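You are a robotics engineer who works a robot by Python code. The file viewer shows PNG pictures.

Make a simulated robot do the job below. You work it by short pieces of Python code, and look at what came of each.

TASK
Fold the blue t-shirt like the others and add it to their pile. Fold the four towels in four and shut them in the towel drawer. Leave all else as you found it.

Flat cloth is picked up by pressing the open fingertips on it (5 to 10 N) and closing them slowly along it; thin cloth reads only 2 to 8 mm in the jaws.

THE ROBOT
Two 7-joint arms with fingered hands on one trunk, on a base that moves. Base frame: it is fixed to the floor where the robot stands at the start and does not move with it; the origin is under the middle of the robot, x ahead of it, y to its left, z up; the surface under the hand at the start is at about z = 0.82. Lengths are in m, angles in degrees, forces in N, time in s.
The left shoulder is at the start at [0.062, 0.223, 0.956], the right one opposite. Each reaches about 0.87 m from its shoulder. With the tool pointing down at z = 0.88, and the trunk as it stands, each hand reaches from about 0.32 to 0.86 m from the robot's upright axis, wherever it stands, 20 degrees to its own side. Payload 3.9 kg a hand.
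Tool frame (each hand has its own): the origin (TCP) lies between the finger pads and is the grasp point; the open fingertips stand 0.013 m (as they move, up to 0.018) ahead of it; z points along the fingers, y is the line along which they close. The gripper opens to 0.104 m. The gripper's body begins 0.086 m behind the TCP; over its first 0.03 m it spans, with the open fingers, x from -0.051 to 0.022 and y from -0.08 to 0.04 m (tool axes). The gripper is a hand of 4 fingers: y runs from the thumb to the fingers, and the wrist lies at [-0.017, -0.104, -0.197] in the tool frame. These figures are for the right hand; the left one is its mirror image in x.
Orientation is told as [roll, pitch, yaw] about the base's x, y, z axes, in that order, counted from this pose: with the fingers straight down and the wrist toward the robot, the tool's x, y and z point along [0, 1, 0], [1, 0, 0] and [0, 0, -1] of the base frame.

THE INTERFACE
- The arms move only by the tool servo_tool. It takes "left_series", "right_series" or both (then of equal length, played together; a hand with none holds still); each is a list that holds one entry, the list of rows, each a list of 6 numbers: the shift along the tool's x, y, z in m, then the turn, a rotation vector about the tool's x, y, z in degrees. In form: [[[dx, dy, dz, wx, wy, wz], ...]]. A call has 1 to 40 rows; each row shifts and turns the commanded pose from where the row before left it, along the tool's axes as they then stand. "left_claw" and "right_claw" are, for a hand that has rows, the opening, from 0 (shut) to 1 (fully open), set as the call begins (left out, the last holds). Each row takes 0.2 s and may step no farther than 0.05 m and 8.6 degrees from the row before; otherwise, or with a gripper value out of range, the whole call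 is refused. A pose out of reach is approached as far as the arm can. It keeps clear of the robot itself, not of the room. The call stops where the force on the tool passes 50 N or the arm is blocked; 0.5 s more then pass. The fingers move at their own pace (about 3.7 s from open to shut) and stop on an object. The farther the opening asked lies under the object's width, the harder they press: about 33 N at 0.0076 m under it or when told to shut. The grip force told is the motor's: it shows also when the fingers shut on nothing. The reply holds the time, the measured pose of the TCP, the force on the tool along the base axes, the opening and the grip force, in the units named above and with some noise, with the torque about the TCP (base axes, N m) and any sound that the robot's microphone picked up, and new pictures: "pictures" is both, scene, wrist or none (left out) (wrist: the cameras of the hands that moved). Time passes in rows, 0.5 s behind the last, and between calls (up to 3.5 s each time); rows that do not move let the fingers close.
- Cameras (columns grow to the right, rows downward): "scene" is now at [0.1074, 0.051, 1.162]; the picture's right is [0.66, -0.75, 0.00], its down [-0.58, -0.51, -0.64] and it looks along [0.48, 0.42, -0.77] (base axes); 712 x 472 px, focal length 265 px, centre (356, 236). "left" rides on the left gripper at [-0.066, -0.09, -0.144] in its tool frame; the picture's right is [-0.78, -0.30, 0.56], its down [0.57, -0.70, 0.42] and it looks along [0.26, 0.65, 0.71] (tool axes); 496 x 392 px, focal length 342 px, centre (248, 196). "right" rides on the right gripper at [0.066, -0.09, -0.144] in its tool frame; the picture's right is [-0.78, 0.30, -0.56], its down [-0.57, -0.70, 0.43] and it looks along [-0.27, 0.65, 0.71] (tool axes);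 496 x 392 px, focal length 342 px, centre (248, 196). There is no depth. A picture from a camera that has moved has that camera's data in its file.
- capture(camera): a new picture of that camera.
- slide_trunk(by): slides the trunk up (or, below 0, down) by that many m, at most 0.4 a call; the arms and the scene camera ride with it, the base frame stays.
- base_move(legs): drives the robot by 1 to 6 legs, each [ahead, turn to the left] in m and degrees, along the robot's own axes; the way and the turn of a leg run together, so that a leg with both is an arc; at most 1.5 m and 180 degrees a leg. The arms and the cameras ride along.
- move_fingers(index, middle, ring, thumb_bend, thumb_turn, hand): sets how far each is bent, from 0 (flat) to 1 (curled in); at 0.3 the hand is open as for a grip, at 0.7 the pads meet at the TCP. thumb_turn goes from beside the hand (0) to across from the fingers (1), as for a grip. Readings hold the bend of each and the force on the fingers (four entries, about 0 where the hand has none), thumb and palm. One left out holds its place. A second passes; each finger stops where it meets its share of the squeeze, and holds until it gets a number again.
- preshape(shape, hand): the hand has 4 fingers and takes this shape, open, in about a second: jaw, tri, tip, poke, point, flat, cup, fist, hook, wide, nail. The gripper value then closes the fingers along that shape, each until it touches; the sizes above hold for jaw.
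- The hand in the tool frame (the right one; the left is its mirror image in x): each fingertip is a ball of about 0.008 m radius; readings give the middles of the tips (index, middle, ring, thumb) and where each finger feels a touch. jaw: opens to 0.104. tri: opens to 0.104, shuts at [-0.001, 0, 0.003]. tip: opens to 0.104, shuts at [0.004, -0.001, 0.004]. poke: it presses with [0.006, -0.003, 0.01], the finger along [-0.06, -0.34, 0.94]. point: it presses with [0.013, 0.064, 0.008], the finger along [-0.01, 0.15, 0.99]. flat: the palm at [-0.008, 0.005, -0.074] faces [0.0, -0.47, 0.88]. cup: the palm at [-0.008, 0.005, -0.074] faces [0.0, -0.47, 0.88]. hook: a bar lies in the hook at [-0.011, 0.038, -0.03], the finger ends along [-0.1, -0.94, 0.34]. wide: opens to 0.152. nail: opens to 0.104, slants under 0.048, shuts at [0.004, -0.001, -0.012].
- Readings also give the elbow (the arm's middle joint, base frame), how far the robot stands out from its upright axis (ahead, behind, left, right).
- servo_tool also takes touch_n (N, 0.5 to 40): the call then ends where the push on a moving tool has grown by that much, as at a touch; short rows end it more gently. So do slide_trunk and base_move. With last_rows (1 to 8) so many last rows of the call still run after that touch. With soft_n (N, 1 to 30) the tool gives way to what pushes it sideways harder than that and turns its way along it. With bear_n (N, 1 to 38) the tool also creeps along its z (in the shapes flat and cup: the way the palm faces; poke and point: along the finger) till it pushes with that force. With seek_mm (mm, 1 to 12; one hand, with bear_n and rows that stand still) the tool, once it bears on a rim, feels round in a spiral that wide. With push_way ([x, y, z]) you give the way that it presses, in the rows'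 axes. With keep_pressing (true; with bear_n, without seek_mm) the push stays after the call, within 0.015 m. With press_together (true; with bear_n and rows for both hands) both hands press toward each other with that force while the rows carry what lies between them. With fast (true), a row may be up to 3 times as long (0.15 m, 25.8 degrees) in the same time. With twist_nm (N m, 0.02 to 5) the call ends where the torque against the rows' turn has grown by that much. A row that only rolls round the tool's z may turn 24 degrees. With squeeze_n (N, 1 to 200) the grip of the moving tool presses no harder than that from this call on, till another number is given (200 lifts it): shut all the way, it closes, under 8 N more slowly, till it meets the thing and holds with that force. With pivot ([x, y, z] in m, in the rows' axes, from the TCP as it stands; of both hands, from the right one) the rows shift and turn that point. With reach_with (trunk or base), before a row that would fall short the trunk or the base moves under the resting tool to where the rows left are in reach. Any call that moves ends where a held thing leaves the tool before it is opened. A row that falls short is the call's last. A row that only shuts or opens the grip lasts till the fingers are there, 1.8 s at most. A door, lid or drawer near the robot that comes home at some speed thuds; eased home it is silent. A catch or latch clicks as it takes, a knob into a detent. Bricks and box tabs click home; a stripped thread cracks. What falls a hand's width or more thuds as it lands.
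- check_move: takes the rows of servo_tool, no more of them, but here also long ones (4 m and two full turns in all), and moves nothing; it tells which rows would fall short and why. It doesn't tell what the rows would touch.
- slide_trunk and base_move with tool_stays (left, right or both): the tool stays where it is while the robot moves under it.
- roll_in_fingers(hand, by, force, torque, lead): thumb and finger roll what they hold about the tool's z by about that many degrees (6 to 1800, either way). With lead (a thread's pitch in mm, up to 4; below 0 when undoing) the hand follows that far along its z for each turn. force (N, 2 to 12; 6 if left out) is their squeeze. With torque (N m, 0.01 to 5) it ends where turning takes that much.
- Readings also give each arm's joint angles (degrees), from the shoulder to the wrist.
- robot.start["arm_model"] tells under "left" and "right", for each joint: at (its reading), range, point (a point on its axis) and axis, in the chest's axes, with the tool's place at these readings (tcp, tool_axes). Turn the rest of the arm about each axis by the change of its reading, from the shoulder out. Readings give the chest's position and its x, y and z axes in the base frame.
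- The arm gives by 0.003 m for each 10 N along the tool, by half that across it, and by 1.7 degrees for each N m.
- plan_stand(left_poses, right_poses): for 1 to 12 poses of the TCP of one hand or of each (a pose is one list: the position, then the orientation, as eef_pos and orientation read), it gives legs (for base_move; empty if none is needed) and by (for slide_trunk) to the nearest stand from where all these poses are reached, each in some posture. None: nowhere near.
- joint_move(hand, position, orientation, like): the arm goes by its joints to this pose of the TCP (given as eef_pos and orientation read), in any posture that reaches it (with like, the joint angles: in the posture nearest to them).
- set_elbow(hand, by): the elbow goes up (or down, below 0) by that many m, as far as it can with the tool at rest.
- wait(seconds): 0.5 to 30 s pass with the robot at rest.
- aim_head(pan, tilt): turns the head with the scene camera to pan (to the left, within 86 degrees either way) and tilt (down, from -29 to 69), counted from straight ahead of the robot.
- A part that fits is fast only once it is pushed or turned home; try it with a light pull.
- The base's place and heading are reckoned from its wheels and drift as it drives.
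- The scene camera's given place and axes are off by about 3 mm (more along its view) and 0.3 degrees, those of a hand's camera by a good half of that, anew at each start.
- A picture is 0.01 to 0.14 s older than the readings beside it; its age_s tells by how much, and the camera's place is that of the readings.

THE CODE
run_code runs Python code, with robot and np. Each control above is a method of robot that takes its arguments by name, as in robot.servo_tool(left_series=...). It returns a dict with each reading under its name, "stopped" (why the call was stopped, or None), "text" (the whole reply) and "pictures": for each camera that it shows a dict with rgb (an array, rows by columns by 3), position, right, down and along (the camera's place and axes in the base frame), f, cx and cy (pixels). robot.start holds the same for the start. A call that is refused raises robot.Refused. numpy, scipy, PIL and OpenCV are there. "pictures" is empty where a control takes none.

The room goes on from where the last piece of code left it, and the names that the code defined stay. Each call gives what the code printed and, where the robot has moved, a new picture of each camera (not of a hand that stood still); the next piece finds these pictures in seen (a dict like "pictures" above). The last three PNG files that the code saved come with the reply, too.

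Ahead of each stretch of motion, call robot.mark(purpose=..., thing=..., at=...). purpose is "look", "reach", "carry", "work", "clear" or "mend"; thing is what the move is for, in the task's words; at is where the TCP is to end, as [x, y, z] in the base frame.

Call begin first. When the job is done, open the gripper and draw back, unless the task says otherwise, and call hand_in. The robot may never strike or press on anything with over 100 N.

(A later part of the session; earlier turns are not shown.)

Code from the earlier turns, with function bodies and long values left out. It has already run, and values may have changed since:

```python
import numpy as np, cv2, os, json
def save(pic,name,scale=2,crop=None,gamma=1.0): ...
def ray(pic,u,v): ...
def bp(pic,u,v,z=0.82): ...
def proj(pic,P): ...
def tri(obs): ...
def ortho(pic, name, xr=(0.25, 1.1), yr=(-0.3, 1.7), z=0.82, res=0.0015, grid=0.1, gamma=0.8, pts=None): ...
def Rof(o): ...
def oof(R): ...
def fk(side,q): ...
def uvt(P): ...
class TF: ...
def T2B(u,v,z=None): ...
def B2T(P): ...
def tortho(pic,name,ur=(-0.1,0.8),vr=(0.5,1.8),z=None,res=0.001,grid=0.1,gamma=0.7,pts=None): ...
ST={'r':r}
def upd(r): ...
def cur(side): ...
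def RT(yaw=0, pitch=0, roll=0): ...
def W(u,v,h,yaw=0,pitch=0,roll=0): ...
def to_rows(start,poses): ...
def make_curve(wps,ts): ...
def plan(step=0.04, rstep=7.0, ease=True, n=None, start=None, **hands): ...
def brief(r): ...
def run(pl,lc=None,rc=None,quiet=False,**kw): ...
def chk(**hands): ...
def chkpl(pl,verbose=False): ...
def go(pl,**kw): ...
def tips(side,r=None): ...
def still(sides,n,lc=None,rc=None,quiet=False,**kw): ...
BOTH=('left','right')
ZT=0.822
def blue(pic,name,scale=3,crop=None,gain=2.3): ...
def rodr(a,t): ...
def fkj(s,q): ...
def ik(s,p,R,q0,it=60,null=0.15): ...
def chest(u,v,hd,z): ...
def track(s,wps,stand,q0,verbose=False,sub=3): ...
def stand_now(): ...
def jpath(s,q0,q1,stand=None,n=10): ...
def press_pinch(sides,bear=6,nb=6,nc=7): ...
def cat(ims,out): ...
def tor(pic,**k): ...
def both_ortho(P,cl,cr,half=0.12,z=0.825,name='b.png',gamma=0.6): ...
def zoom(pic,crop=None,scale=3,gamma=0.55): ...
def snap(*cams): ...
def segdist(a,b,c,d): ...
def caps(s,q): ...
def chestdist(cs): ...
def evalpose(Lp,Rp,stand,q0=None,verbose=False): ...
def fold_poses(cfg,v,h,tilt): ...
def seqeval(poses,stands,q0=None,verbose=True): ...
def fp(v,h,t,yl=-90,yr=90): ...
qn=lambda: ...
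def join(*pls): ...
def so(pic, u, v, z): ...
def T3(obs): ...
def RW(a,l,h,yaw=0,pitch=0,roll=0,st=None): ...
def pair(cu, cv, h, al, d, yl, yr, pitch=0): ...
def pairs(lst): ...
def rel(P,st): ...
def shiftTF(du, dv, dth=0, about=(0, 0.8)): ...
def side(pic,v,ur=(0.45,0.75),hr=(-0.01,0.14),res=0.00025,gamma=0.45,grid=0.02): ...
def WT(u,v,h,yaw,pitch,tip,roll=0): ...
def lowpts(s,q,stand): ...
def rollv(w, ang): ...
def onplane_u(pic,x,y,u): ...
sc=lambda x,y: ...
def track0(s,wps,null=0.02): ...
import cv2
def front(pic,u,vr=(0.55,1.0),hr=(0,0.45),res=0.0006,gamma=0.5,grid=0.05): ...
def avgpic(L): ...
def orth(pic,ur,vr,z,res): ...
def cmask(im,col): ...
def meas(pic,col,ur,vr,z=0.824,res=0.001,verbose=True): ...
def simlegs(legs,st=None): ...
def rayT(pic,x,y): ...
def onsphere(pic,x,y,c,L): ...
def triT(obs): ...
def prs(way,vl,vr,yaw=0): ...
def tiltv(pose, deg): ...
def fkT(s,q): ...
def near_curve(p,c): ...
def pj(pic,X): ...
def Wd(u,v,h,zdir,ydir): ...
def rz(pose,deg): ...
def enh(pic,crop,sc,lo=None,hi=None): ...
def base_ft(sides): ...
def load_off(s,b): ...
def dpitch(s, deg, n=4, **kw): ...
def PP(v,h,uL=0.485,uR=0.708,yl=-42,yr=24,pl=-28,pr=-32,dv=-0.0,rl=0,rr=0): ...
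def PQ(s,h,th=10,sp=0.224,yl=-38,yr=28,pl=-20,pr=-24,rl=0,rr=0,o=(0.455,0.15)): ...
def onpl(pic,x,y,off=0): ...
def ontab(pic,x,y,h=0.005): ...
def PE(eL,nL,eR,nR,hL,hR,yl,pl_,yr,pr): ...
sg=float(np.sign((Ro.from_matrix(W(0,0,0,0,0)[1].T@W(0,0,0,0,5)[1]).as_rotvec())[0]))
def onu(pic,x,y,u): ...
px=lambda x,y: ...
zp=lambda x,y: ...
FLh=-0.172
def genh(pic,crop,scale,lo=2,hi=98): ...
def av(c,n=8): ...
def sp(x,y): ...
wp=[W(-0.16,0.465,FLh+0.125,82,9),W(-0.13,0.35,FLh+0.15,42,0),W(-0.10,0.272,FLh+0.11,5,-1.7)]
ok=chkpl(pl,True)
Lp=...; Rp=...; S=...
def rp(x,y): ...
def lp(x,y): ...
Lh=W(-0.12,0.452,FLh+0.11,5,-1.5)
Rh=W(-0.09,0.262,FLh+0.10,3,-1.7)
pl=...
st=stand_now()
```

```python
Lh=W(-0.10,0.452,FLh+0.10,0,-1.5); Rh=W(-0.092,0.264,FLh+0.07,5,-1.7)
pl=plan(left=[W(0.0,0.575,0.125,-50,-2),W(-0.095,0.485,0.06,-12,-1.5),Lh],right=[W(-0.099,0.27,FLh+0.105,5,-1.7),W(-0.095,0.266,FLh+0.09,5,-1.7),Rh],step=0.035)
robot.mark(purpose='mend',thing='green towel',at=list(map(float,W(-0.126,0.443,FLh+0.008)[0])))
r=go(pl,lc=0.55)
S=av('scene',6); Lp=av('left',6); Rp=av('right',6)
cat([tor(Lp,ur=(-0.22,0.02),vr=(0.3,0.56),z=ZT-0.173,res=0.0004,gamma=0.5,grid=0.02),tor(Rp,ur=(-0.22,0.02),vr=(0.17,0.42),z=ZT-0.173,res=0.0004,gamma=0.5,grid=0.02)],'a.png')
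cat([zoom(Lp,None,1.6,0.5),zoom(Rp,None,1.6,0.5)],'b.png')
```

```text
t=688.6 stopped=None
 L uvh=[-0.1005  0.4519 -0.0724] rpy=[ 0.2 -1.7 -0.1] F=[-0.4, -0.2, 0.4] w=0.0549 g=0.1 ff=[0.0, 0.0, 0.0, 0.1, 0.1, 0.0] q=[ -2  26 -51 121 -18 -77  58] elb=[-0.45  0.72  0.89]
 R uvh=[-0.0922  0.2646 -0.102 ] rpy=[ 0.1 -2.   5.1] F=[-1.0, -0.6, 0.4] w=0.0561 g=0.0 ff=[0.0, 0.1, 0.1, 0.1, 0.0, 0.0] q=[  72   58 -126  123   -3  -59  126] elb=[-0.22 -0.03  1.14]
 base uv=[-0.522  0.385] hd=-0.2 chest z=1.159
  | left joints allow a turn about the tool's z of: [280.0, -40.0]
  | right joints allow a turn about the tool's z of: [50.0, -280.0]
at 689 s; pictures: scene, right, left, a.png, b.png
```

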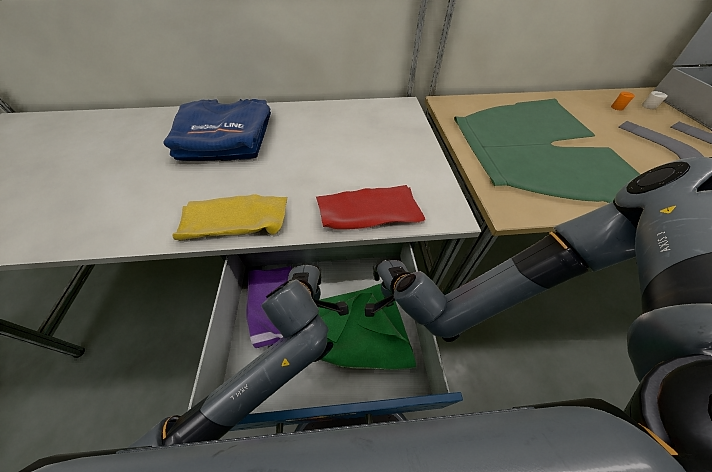

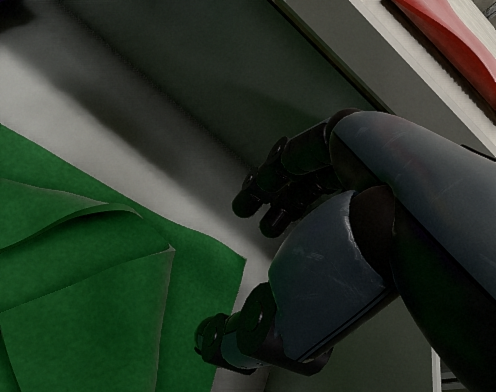

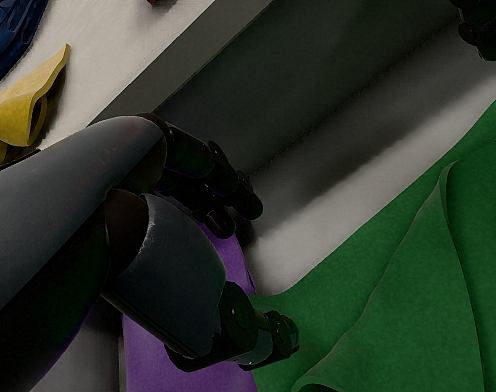

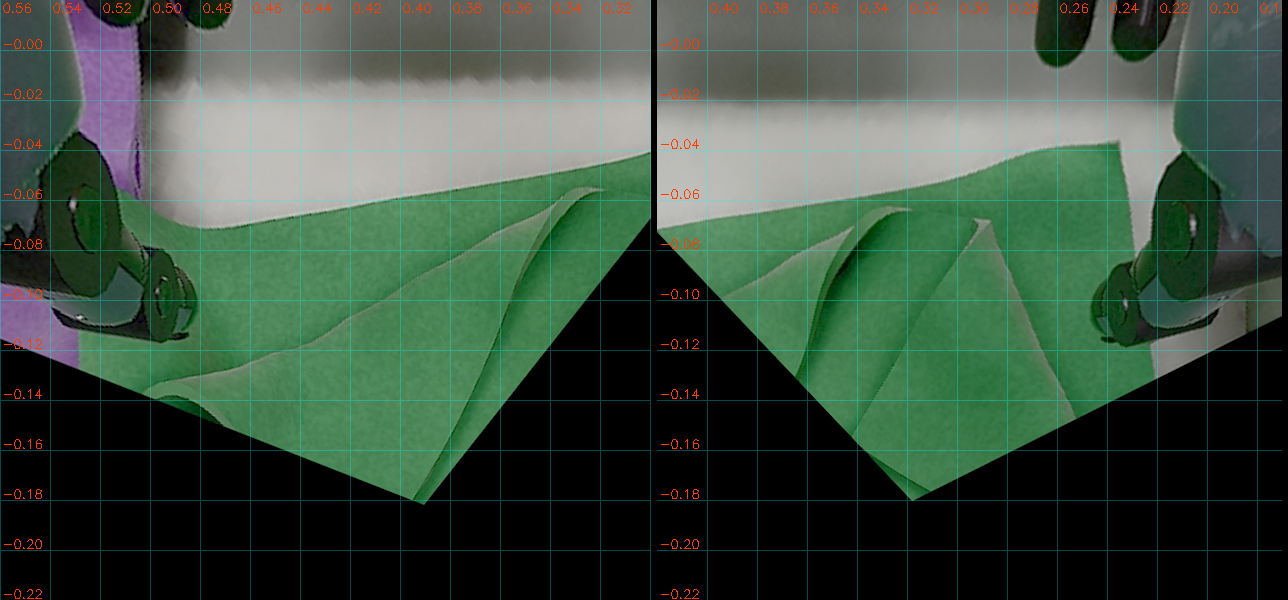

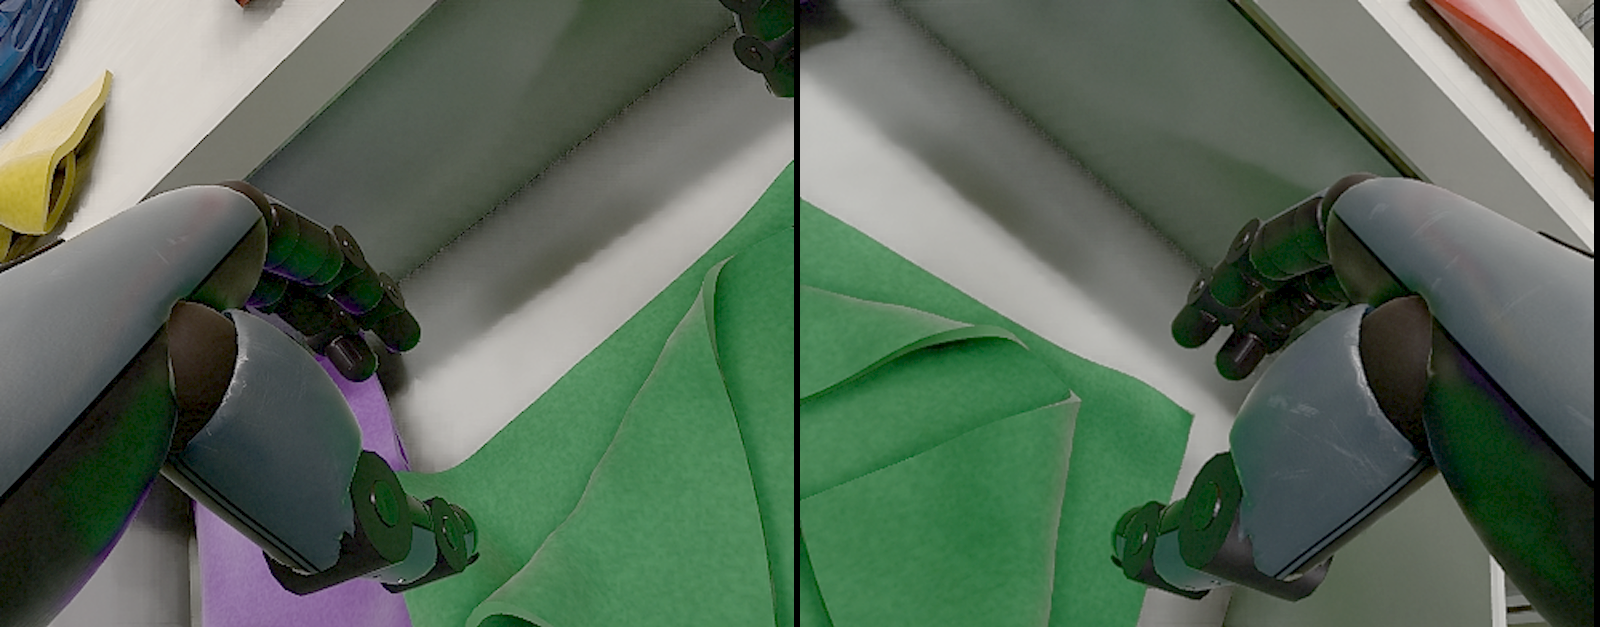

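```python
for s in ('left','right'): print(s,np.round(tips(s)-[0,0,ZT],4).tolist())
Lg=W(-0.115,0.447,FLh+0.012,0,-1.5); Rg=W(-0.088,0.262,FLh+0.012,5,-1.7)
o=evalpose(Lg,Rg,stand_now(),qn(),True)
cp,cR=chest(*stand_now())
for s in ('left','right'):
    for a,b,rr in caps(s,np.radians(o['q'][s])):
        print(s,np.round(B2T(cp+cR@a),3),np.round(B2T(cp+cR@b),3),rr)
```

```text
left [[-0.0634, 0.4415, -0.0758], [-0.0643, 0.463, -0.075], [-0.0643, 0.4849, -0.0716], [-0.1364, 0.4526, -0.0765]]
right [[-0.0571, 0.2781, -0.1046], [-0.0559, 0.2564, -0.1045], [-0.0528, 0.2354, -0.101], [-0.129, 0.261, -0.1065]]
(np.float64(-0.5234689563852581), np.float64(0.3834035850512336), np.float64(-0.15275710291423783), np.float64(1.1595)) err 0.000 mg 32 chest 0.037 arms 0.025 {'left': [-5, 26, -54, 108, -24, -64, 65], 'right': [24, 54, -80, 112, -10, -57, 92]}
left [-0.455  0.606  1.16 ] [-0.462  0.711  0.889] 0.055
left [-0.462  0.711  0.889] [-0.221  0.466  0.858] 0.045
left [-0.221  0.466  0.858] [-0.133  0.464  0.755] 0.045
left [-0.113  0.461  0.755] [-0.111  0.462  0.665] 0.04
left [-0.205  0.383  0.806] [-0.185  0.449  0.813] 0.02
right [-0.446  0.161  1.161] [-0.34  -0.049  0.99 ] 0.055
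right [-0.34  -0.049  0.99 ] [-0.195  0.236  0.859] 0.045
right [-0.195  0.236  0.859] [-0.106  0.246  0.756] 0.045
right [-0.087  0.251  0.757] [-0.083  0.252  0.667] 0.04
right [-0.185  0.321  0.807] [-0.16   0.256  0.814] 0.02
at 689 s; pictures: none, as the robot has not moved
```

```python
pl=plan(left=[W(-0.082,0.448,FLh+0.045,0,-1.5),W(-0.08,0.447,FLh+0.02,0,-1.5),W(-0.095,0.447,FLh+0.016,0,-1.5),W(-0.116,0.447,FLh+0.016,0,-1.5)],
        right=[W(-0.089,0.262,FLh+0.05,5,-1.7),W(-0.088,0.261,FLh+0.035,5,-1.7),W(-0.088,0.261,FLh+0.028,5,-1.7),W(-0.088,0.261,FLh+0.022,5,-1.7)],step=0.015)
r=go(pl,quiet=True)
r=still(BOTH if isinstance(BOTH,(list,tuple)) else ['left','right'],2)
b=base_ft(['left','right'])
Lp=av('left',4); Rp=av('right',4)
cat([zoom(Lp,None,1.6,0.45),zoom(Rp,None,1.6,0.45)],'b.png')
```

```text
t=691.4 stopped=None
 L uvh=[-0.1164  0.447  -0.1552] rpy=[-0.2 -1.1 -0.1] F=[0.0, -0.4, 0.4] w=0.0549 g=0.2 ff=[0.0, 0.0, 0.0, 0.1, 0.1, 0.0] q=[ -5  26 -55 109 -23 -65  65] elb=[-0.46  0.71  0.89]
 R uvh=[-0.0879  0.2608 -0.1505] rpy=[ 0.1 -1.7  4.8] F=[-1.3, -0.3, -0.5] w=0.0561 g=0.1 ff=[0.0, 0.1, 0.0, 0.0, 0.0, 0.1] q=[  67   53 -126  114   -6  -56  129] elb=[-0.21 -0.01  1.11]
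 base uv=[-0.522  0.385] hd=-0.2 chest z=1.159
  | left joints allow a turn about the tool's z of: [320.0, -40.0]
  | right joints allow a turn about the tool's z of: [100.0, -360.0]
at 691 s; pictures: scene, right, left, b.png
```

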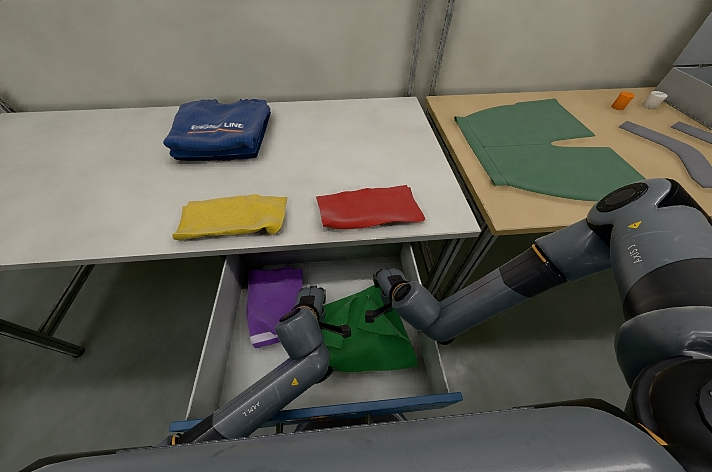

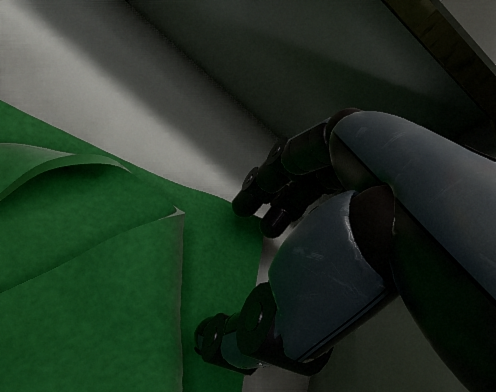

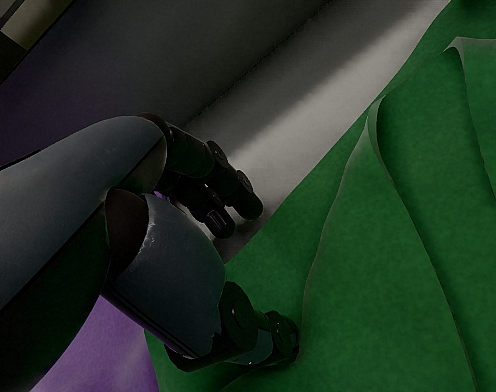

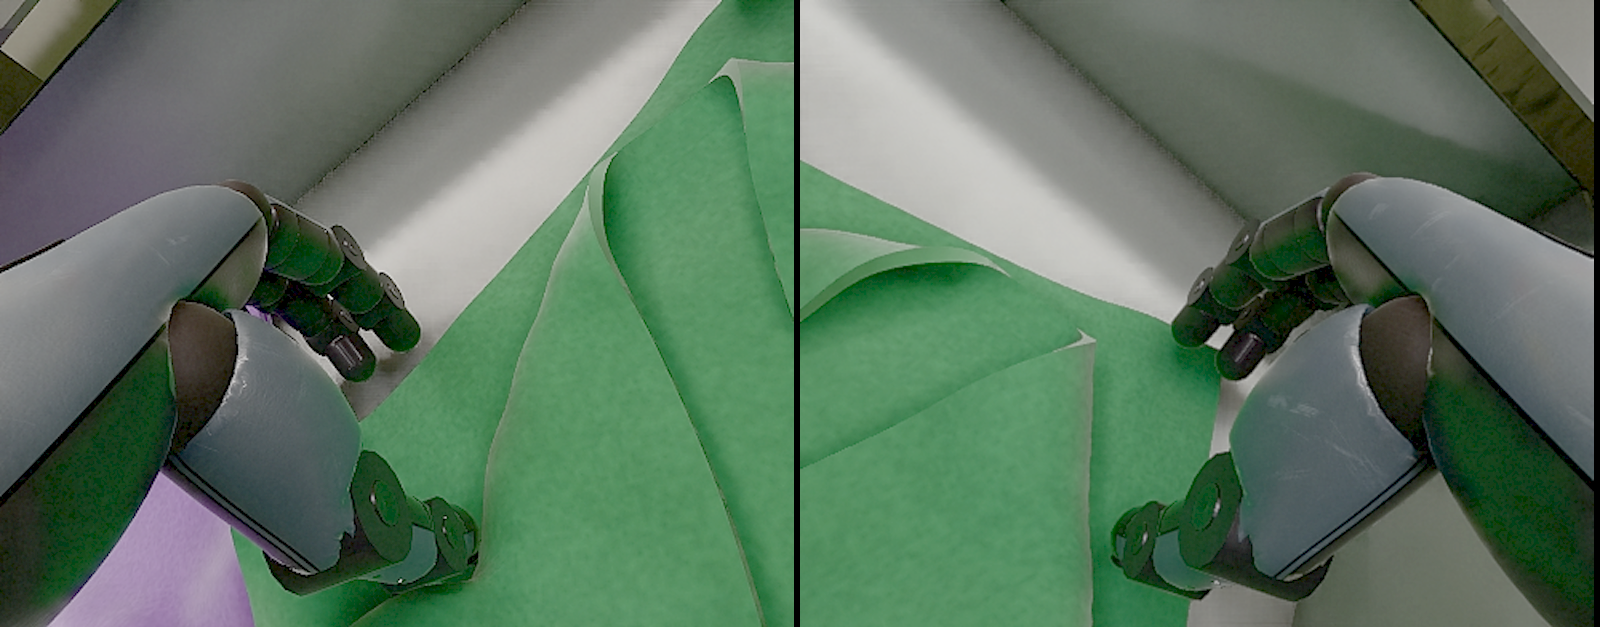

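```python
def withtips(pic,side,ur,vr,z=-0.173,res=0.0003):
    im=tor(pic,ur=ur,vr=vr,z=ZT+z,res=res,gamma=0.45,grid=0.02).copy()
    for t in tips(side):
        cv2.circle(im,(int((vr[1]-t[1])/res),int((ur[1]-t[0])/res)),int(0.008/res),(255,255,0),1)
    return im
cat([withtips(Lp,'left',(-0.22,-0.02),(0.34,0.54)),withtips(Rp,'right',(-0.2,0.0),(0.18,0.38))],'a.png')
```

```text
at 691 s; pictures: a.png
```

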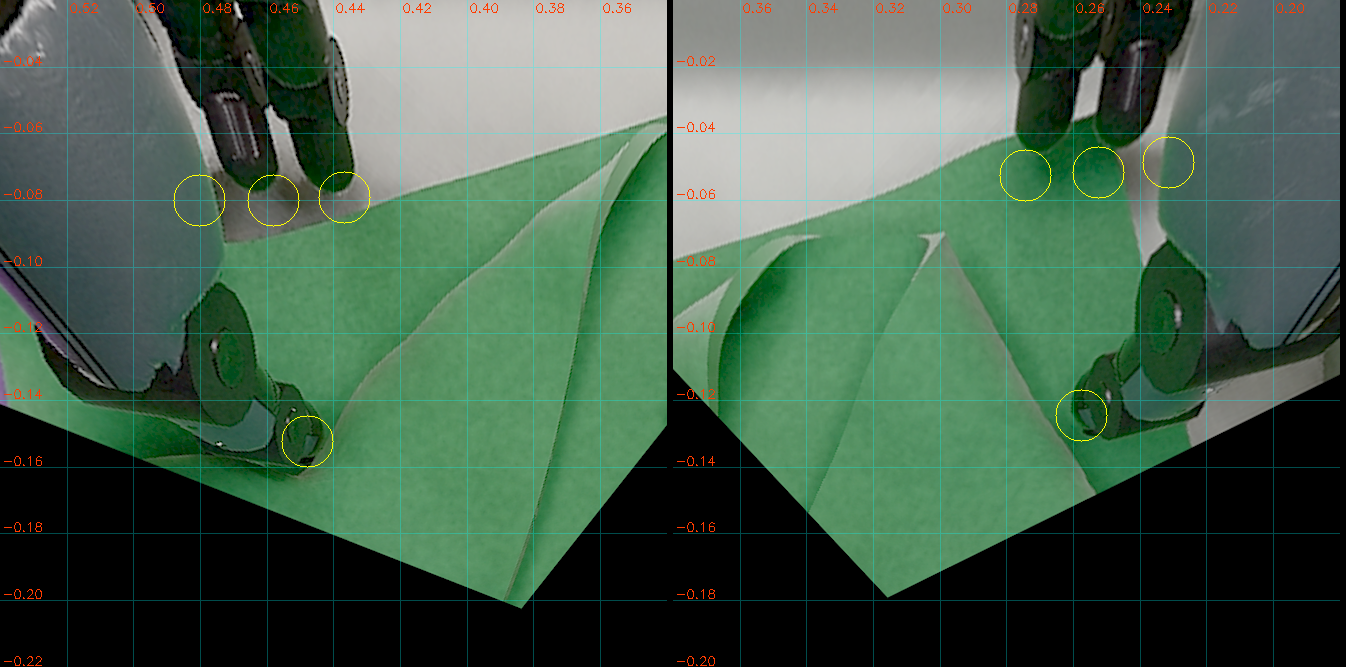

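```python
pl=plan(left=[W(-0.122,0.452,FLh+0.018,-10,-1.5),W(-0.124,0.452,FLh+0.012,-10,-1.5)],right=[W(-0.089,0.263,FLh+0.017,5,-1.7),W(-0.089,0.263,FLh+0.012,5,-1.7)],n=4,ease=False)
r=go(pl,lc=0.42,quiet=True)
b2=base_ft(['left','right'])
r=still(['left','right'],6,bear_n=9)
for s in ('left','right'): print(s,load_off(s,b),np.round(tips(s)-[0,0,ZT],4).tolist(), r[s+'_finger forces'])
Lp=av('left',4); Rp=av('right',4)
cat([withtips(Lp,'left',(-0.22,-0.02),(0.34,0.54)),withtips(Rp,'right',(-0.2,0.0),(0.18,0.38))],'a.png')
```

```text
t=694.4 stopped=None
 L uvh=[-0.1234  0.4513 -0.1599] rpy=[ -0.2  -1.6 -10. ] F=[1.4, -0.1, 9.5] w=0.0444 g=0.1 ff=[0.1, 0.0, 0.0, 0.0, 0.1, 0.0] q=[ -5  32 -56 111 -19 -58  59] elb=[-0.46  0.74  0.9 ]
 R uvh=[-0.0885  0.2638 -0.164 ] rpy=[ 0.2 -1.3  4.9] F=[-1.2, -2.0, 9.8] w=0.0573 g=0.1 ff=[0.1, 0.0, 0.0, 0.0, 0.0, 0.1] q=[  65   52 -125  111   -6  -56  129] elb=[-0.21 -0.01  1.1 ]
 base uv=[-0.522  0.385] hd=-0.2 chest z=1.159
  | left joints allow a turn about the tool's z of: [80.0, -50.0]
  | right joints allow a turn about the tool's z of: [110.0, -360.0]
left (-0.03, 0.0016, array([ 0.2,  1.1, -7.5])) [[-0.0961, 0.4378, -0.1618], [-0.0934, 0.457, -0.1628], [-0.0879, 0.4774, -0.1597], [-0.1528, 0.4567, -0.1629]] [0.1, 0.0, 0.0, 0.0, 0.1, 0.0]
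right (-0.0549, 0.0024, array([-0.9,  0. , -7.3])) [[-0.0535, 0.2772, -0.167], [-0.0523, 0.2555, -0.1669], [-0.0493, 0.2344, -0.1635], [-0.1261, 0.2596, -0.169]] [0.1, 0.0, 0.0, 0.0, 0.0, 0.1]
at 694 s; pictures: scene, right, left, a.png
```

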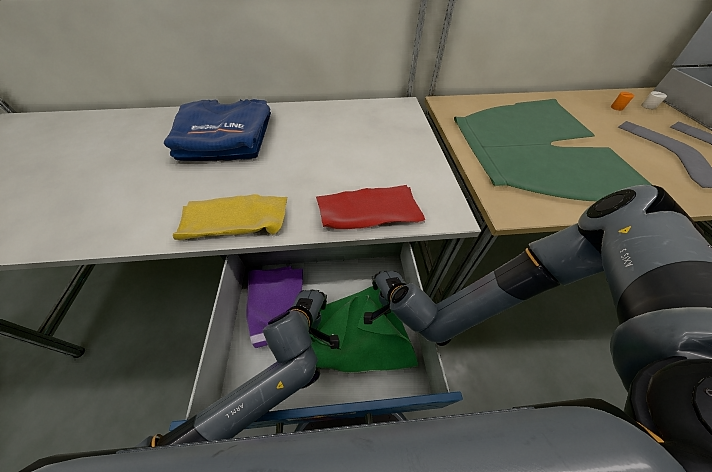

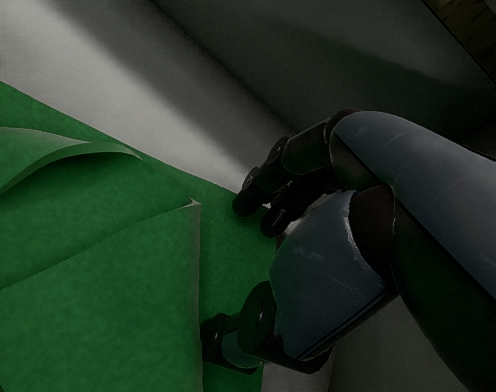

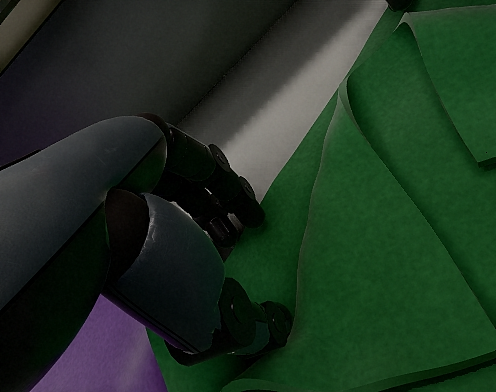

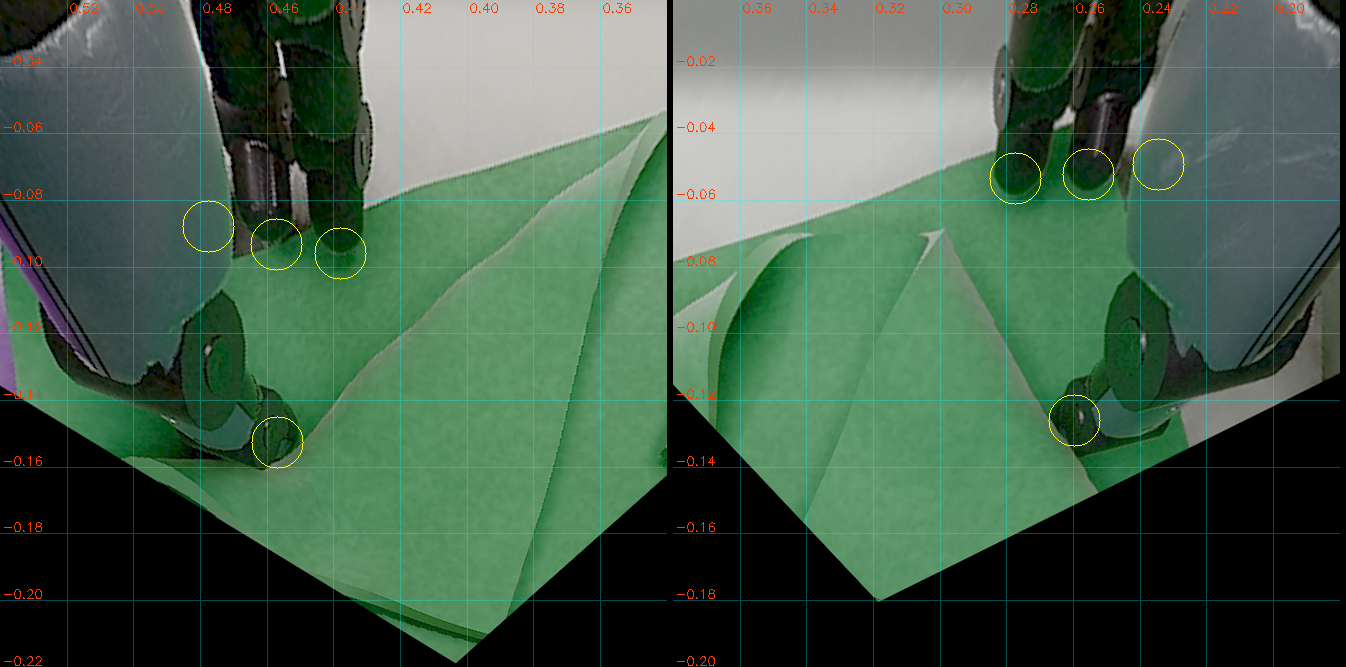

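```python
rowsL=[[0,0,0,float(sg*2.0),0,0]]+[[0]*6]*3
rowsR=[[0,0,0,float(sg*1.6),0,0]]+[[0]*6]*3
r=upd(robot.servo_tool(left_series=[rowsL],right_series=[rowsR],bear_n=9));brief(r)
for s in ('left','right'): print(s,load_off(s,b),np.round(tips(s)-[0,0,ZT],4).tolist(), r[s+'_finger forces'])
```

```text
t=695.7 stopped=None
 L uvh=[-0.1231  0.4515 -0.1604] rpy=[ -0.1  -0.1 -10.2] F=[-0.1, 0.2, 8.5] w=0.0450 g=0.1 ff=[0.0, 0.0, 0.1, 0.0, 0.0, 0.1] q=[ -4  32 -55 111 -16 -59  58] elb=[-0.46  0.74  0.9 ]
 R uvh=[-0.0887  0.2638 -0.1645] rpy=[-0.1 -0.2  5. ] F=[-1.2, -2.1, 7.7] w=0.0579 g=0.0 ff=[0.1, 0.0, 0.0, 0.1, 0.0, 0.0] q=[  66   51 -125  112   -4  -55  128] elb=[-0.21 -0.01  1.1 ]
 base uv=[-0.522  0.385] hd=-0.2 chest z=1.159
  | left joints allow a turn about the tool's z of: [310.0, -50.0]
  | right joints allow a turn about the tool's z of: [110.0, -360.0]
left (-0.0025, -0.0088, array([ 0.4,  0.6, -7.5])) [[-0.0963, 0.4379, -0.1637], [-0.0919, 0.4571, -0.165], [-0.0875, 0.4774, -0.1609], [-0.1537, 0.4571, -0.1637]] [0.0, 0.0, 0.1, 0.0, 0.0, 0.1]
right (-0.0181, 0.0036, array([-1.7, -0. , -8.2])) [[-0.0541, 0.2772, -0.1691], [-0.0513, 0.2561, -0.1675], [-0.0494, 0.2345, -0.1645], [-0.1253, 0.2627, -0.1676]] [0.1, 0.0, 0.0, 0.1, 0.0, 0.0]
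at 696 s; pictures: scene
```

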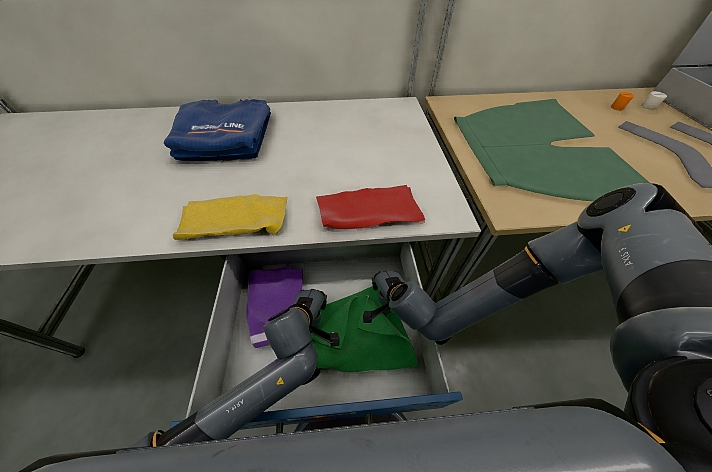

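```python
r=still(['left','right'],13,lc=0,rc=0,bear_n=9)
for s in ('left','right'):
    t=tips(s);print(s,'thumb-index',np.linalg.norm(t[0]-t[3]).round(4),'thumb-middle',np.linalg.norm(t[1]-t[3]).round(4))
Lp=av('left',4); Rp=av('right',4)
cat([zoom(Lp,None,1.6,0.45),zoom(Rp,None,1.6,0.45)],'b.png')
```

```text
t=701.0 stopped=None
 L uvh=[-0.1229  0.4511 -0.1605] rpy=[ -0.2  -0.3 -10.2] F=[0.8, -0.7, 8.8] w=0.0000 g=32.7 ff=[0.1, 0.0, 0.1, 0.0, 0.0, 0.1] q=[ -4  32 -55 111 -17 -59  58] elb=[-0.46  0.74  0.9 ]
 R uvh=[-0.089   0.2653 -0.1638] rpy=[ 0.  -0.5  5. ] F=[-2.1, 0.5, 10.5] w=0.0000 g=33.1 ff=[0.1, 0.1, 0.1, 0.1, 0.1, 0.0] q=[  65   51 -125  112   -5  -55  128] elb=[-0.21 -0.01  1.1 ]
 base uv=[-0.522  0.385] hd=-0.2 chest z=1.159
  | left joints allow a turn about the tool's z of: [310.0, -50.0]
  | right joints allow a turn about the tool's z of: [110.0, -360.0]
left thumb-index 0.0183 thumb-middle 0.0184
right thumb-index 0.02 thumb-middle 0.0205
at 701 s; pictures: scene, right, left, b.png
```

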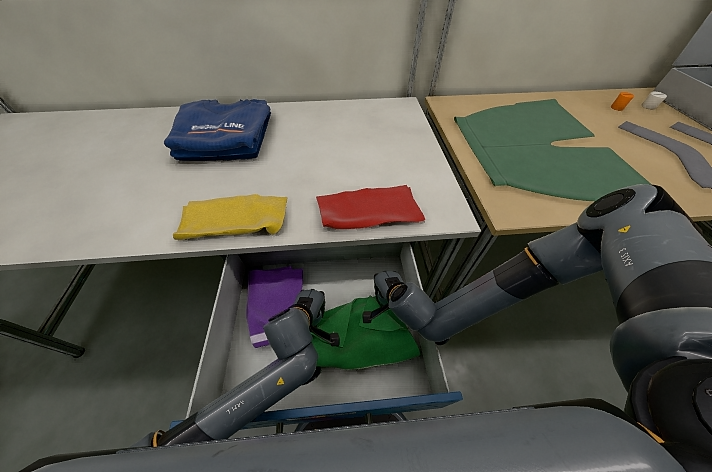

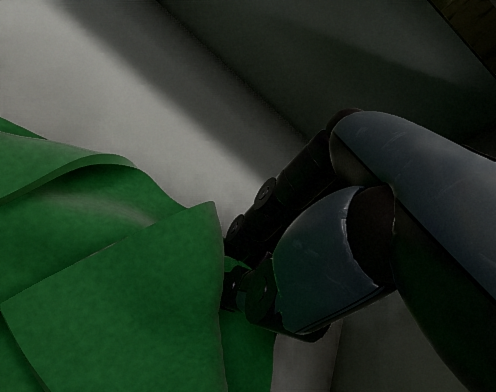

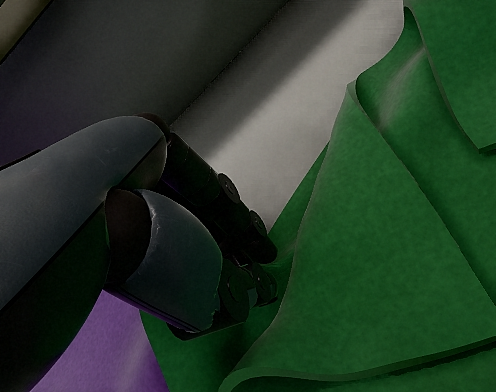

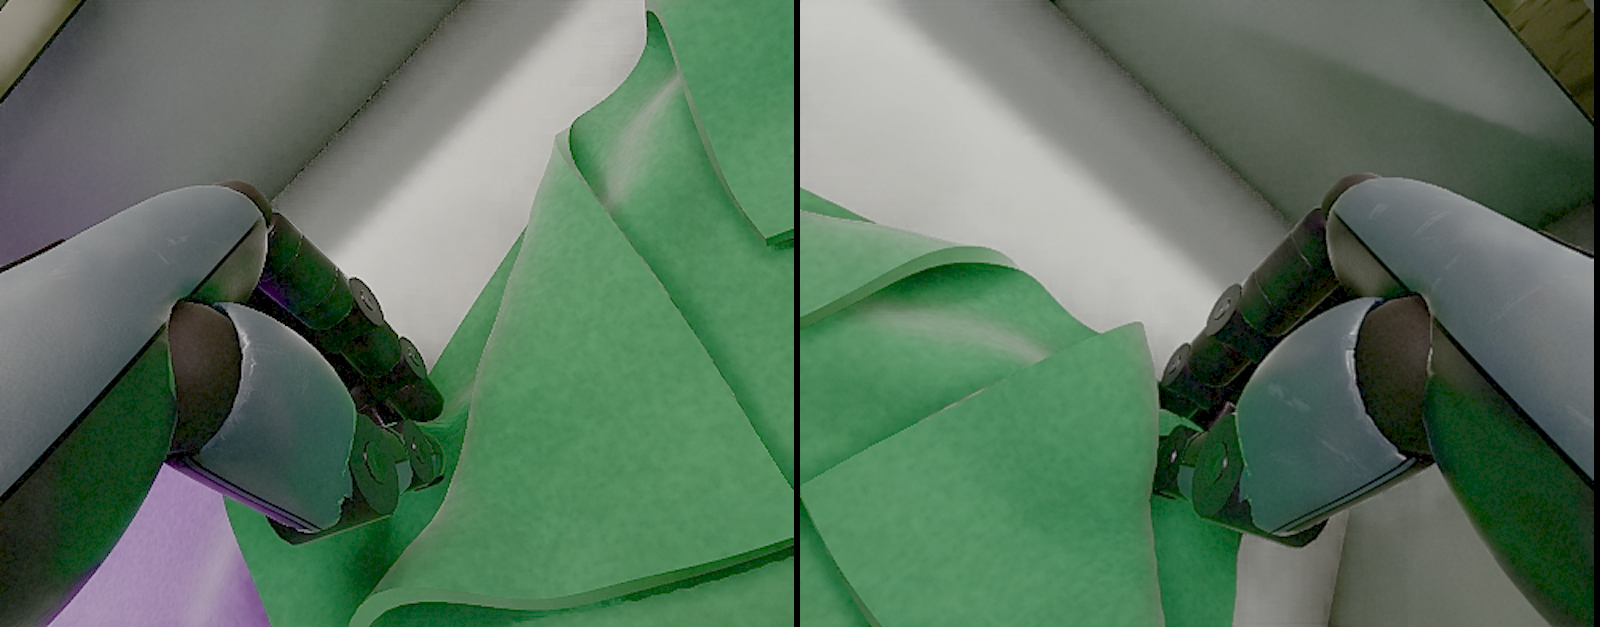

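```python
robot.mark(purpose='mend',thing='green towel',at=list(map(float,W(-0.11,0.27,0.40)[0])))
pl=plan(left=[W(-0.123,0.451,FLh+0.05,-9,0),W(-0.112,0.455,FLh+0.17,-5,0)],right=[W(-0.09,0.265,FLh+0.047,5,0),W(-0.108,0.268,FLh+0.167,5,0)],step=0.025)
r=go(pl)
for s in ('left','right'):
    t=tips(s);print(s,'thumb-index',np.linalg.norm(t[0]-t[3]).round(4),'thumb-middle',np.linalg.norm(t[1]-t[3]).round(4))
Lp=av('left',4); Rp=av('right',4);S=av('scene',4)
cat([zoom(S,(230,220,480,400),4,0.7)],'a.png')
cat([zoom(Lp,None,1.6,0.5),zoom(Rp,None,1.6,0.5)],'b.png')
```

```text
t=703.8 stopped=None
 L uvh=[-0.1116  0.4549 -0.0083] rpy=[ 0.5  0.7 -5. ] F=[-0.5, -1.0, 0.3] w=0.0000 g=32.5 ff=[0.1, 0.1, 0.0, 0.1, 0.0, 0.1] q=[  2  29 -50 132  -8 -88  51] elb=[-0.42  0.73  0.9 ]
 R uvh=[-0.1062  0.2663 -0.0092] rpy=[0.1 0.6 4.7] F=[-1.1, -0.1, -0.8] w=0.0000 g=33.2 ff=[0.0, 0.0, 0.0, 0.0, 0.0, 0.0] q=[  84   69 -126  140   10  -62  117] elb=[-0.24 -0.05  1.2 ]
 base uv=[-0.522  0.385] hd=-0.2 chest z=1.160
  | left joints allow a turn about the tool's z of: [270.0, -30.0]
  | right joints allow a turn about the tool's z of: [80.0, -360.0]
left thumb-index 0.0176 thumb-middle 0.0197
right thumb-index 0.02 thumb-middle 0.0216
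at 704 s; pictures: scene, right, left, a.png, b.png
```

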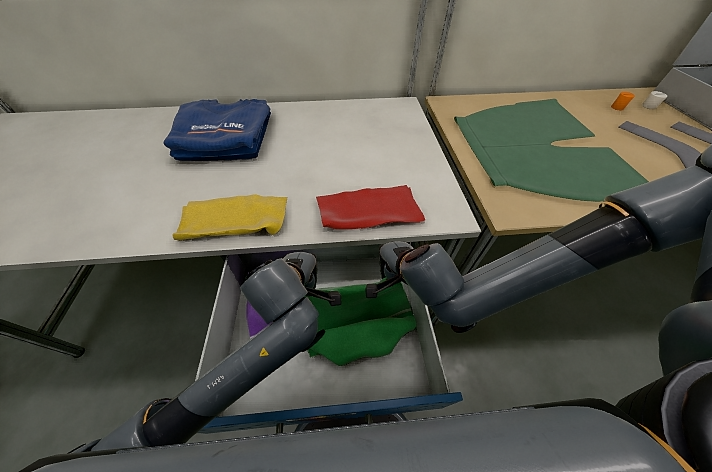

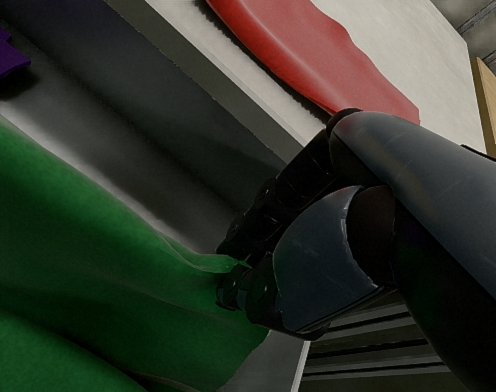

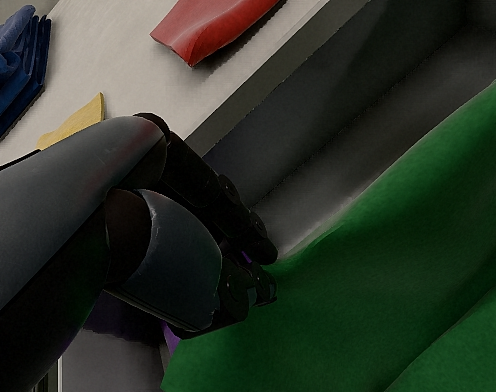

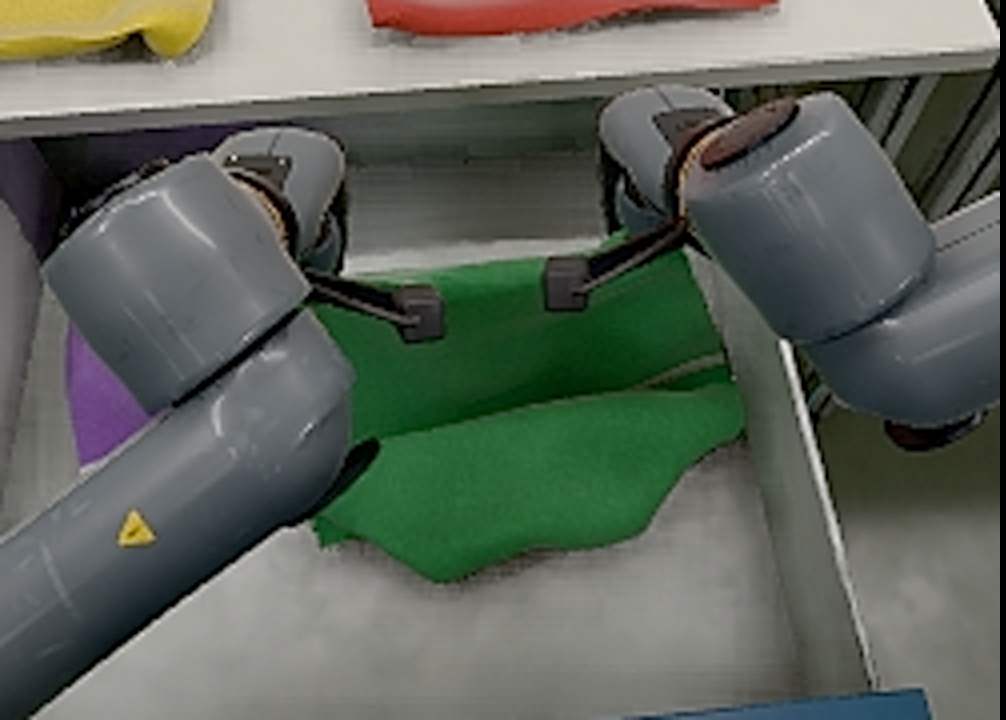

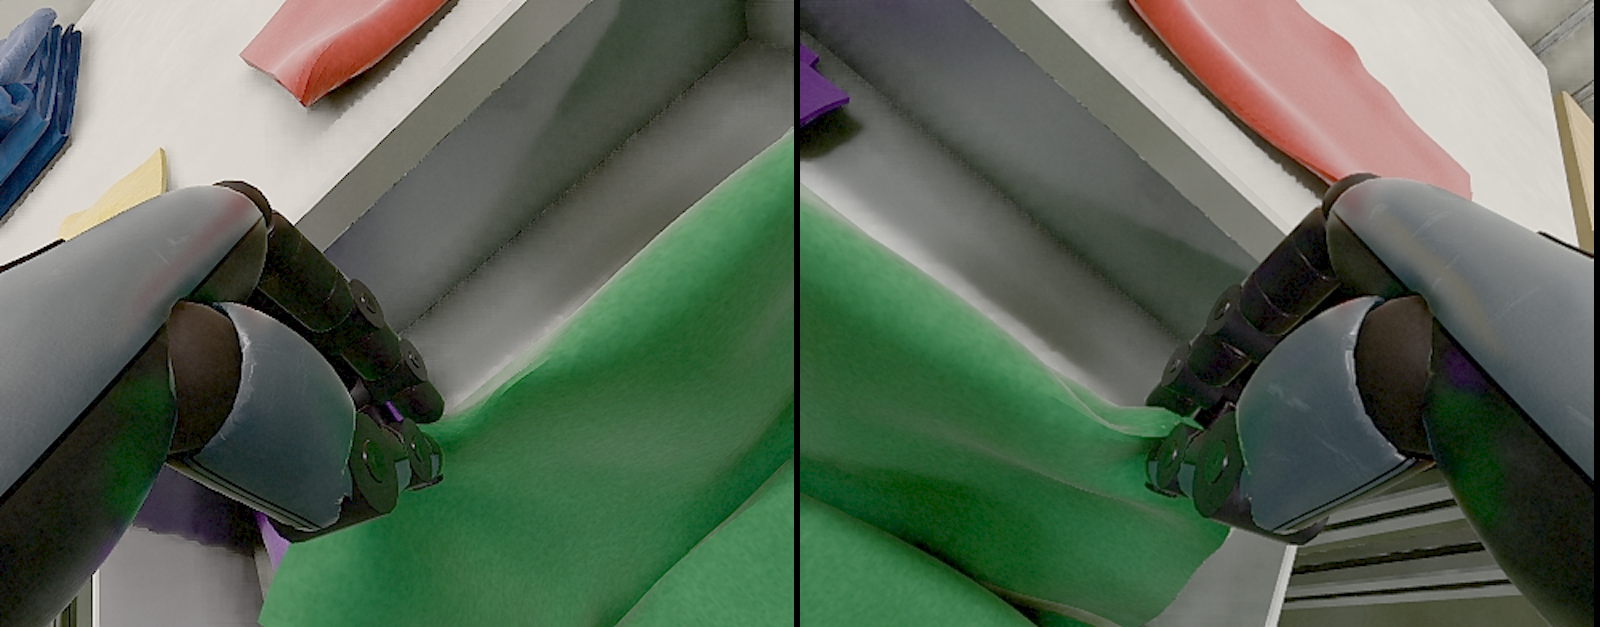

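```python
r=upd(robot.base_move(legs=[[-0.20,0]],tool_stays='both'));brief(r)
pl=plan(left=[W(-0.115,0.47,0.2,-5,-5),W(-0.12,0.48,0.42,-5,-10)],right=[W(-0.112,0.282,0.2,5,-5),W(-0.12,0.292,0.42,5,-10)],step=0.035)
if chkpl(pl,True):
    r=go(pl)
    for s in ('left','right'):
        t=tips(s);print(s,'thumb-index',np.linalg.norm(t[0]-t[3]).round(4),'thumb-middle',np.linalg.norm(t[1]-t[3]).round(4))
    Lp=av('left',3); Rp=av('right',3);S=av('scene',3)
    cat([zoom(S,None,2,0.7)],'a.png')
```

```text
t=708.9 stopped=None
 L uvh=[-0.1199  0.4562 -0.0083] rpy=[ 0.4  0.5 -4.7] F=[-0.3, -0.7, -0.2] w=0.0000 g=32.9 ff=[0.0, 0.0, 0.0, 0.0, 0.0, 0.0] q=[ 28  21 -38  97  10 -77  43] elb=[-0.5   0.68  0.93]
 R uvh=[-0.1153  0.2675 -0.0096] rpy=[0.2 0.5 4.8] F=[-1.0, -0.2, -0.1] w=0.0000 g=31.9 ff=[0.1, 0.0, 0.1, 0.1, 0.0, 0.0] q=[  89   55 -118  105   36  -40  100] elb=[-0.4   0.01  1.21]
 base uv=[-0.732  0.386] hd=0.2 chest z=1.159
every row is in reach
t=712.4 stopped=None
 L uvh=[-0.12    0.4804  0.4198] rpy=[  0.  -10.   -5.1] F=[-0.3, -0.9, -0.6] w=0.0000 g=33.0 ff=[0.0, 0.0, 0.0, 0.0, 0.1, 0.1] q=[  70   23  -15  102   28 -115   36] elb=[-0.36  0.64  1.11]
 R uvh=[-0.1206  0.2927  0.4206] rpy=[-0.1 -9.9  4.9] F=[-1.1, 0.1, -0.8] w=0.0000 g=33.1 ff=[0.0, 0.0, 0.0, 0.0, 0.0, 0.0] q=[ 131   70 -102  110   88  -62   66] elb=[-0.49  0.01  1.38]
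 base uv=[-0.732  0.386] hd=0.2 chest z=1.159
  | left joints allow a turn about the tool's z of: [120.0, -40.0]
  | right joints allow a turn about the tool's z of: [50.0, -130.0]
left thumb-index 0.0183 thumb-middle 0.0192
right thumb-index 0.0185 thumb-middle 0.0206
at 713 s; pictures: scene, right, left, a.png
```

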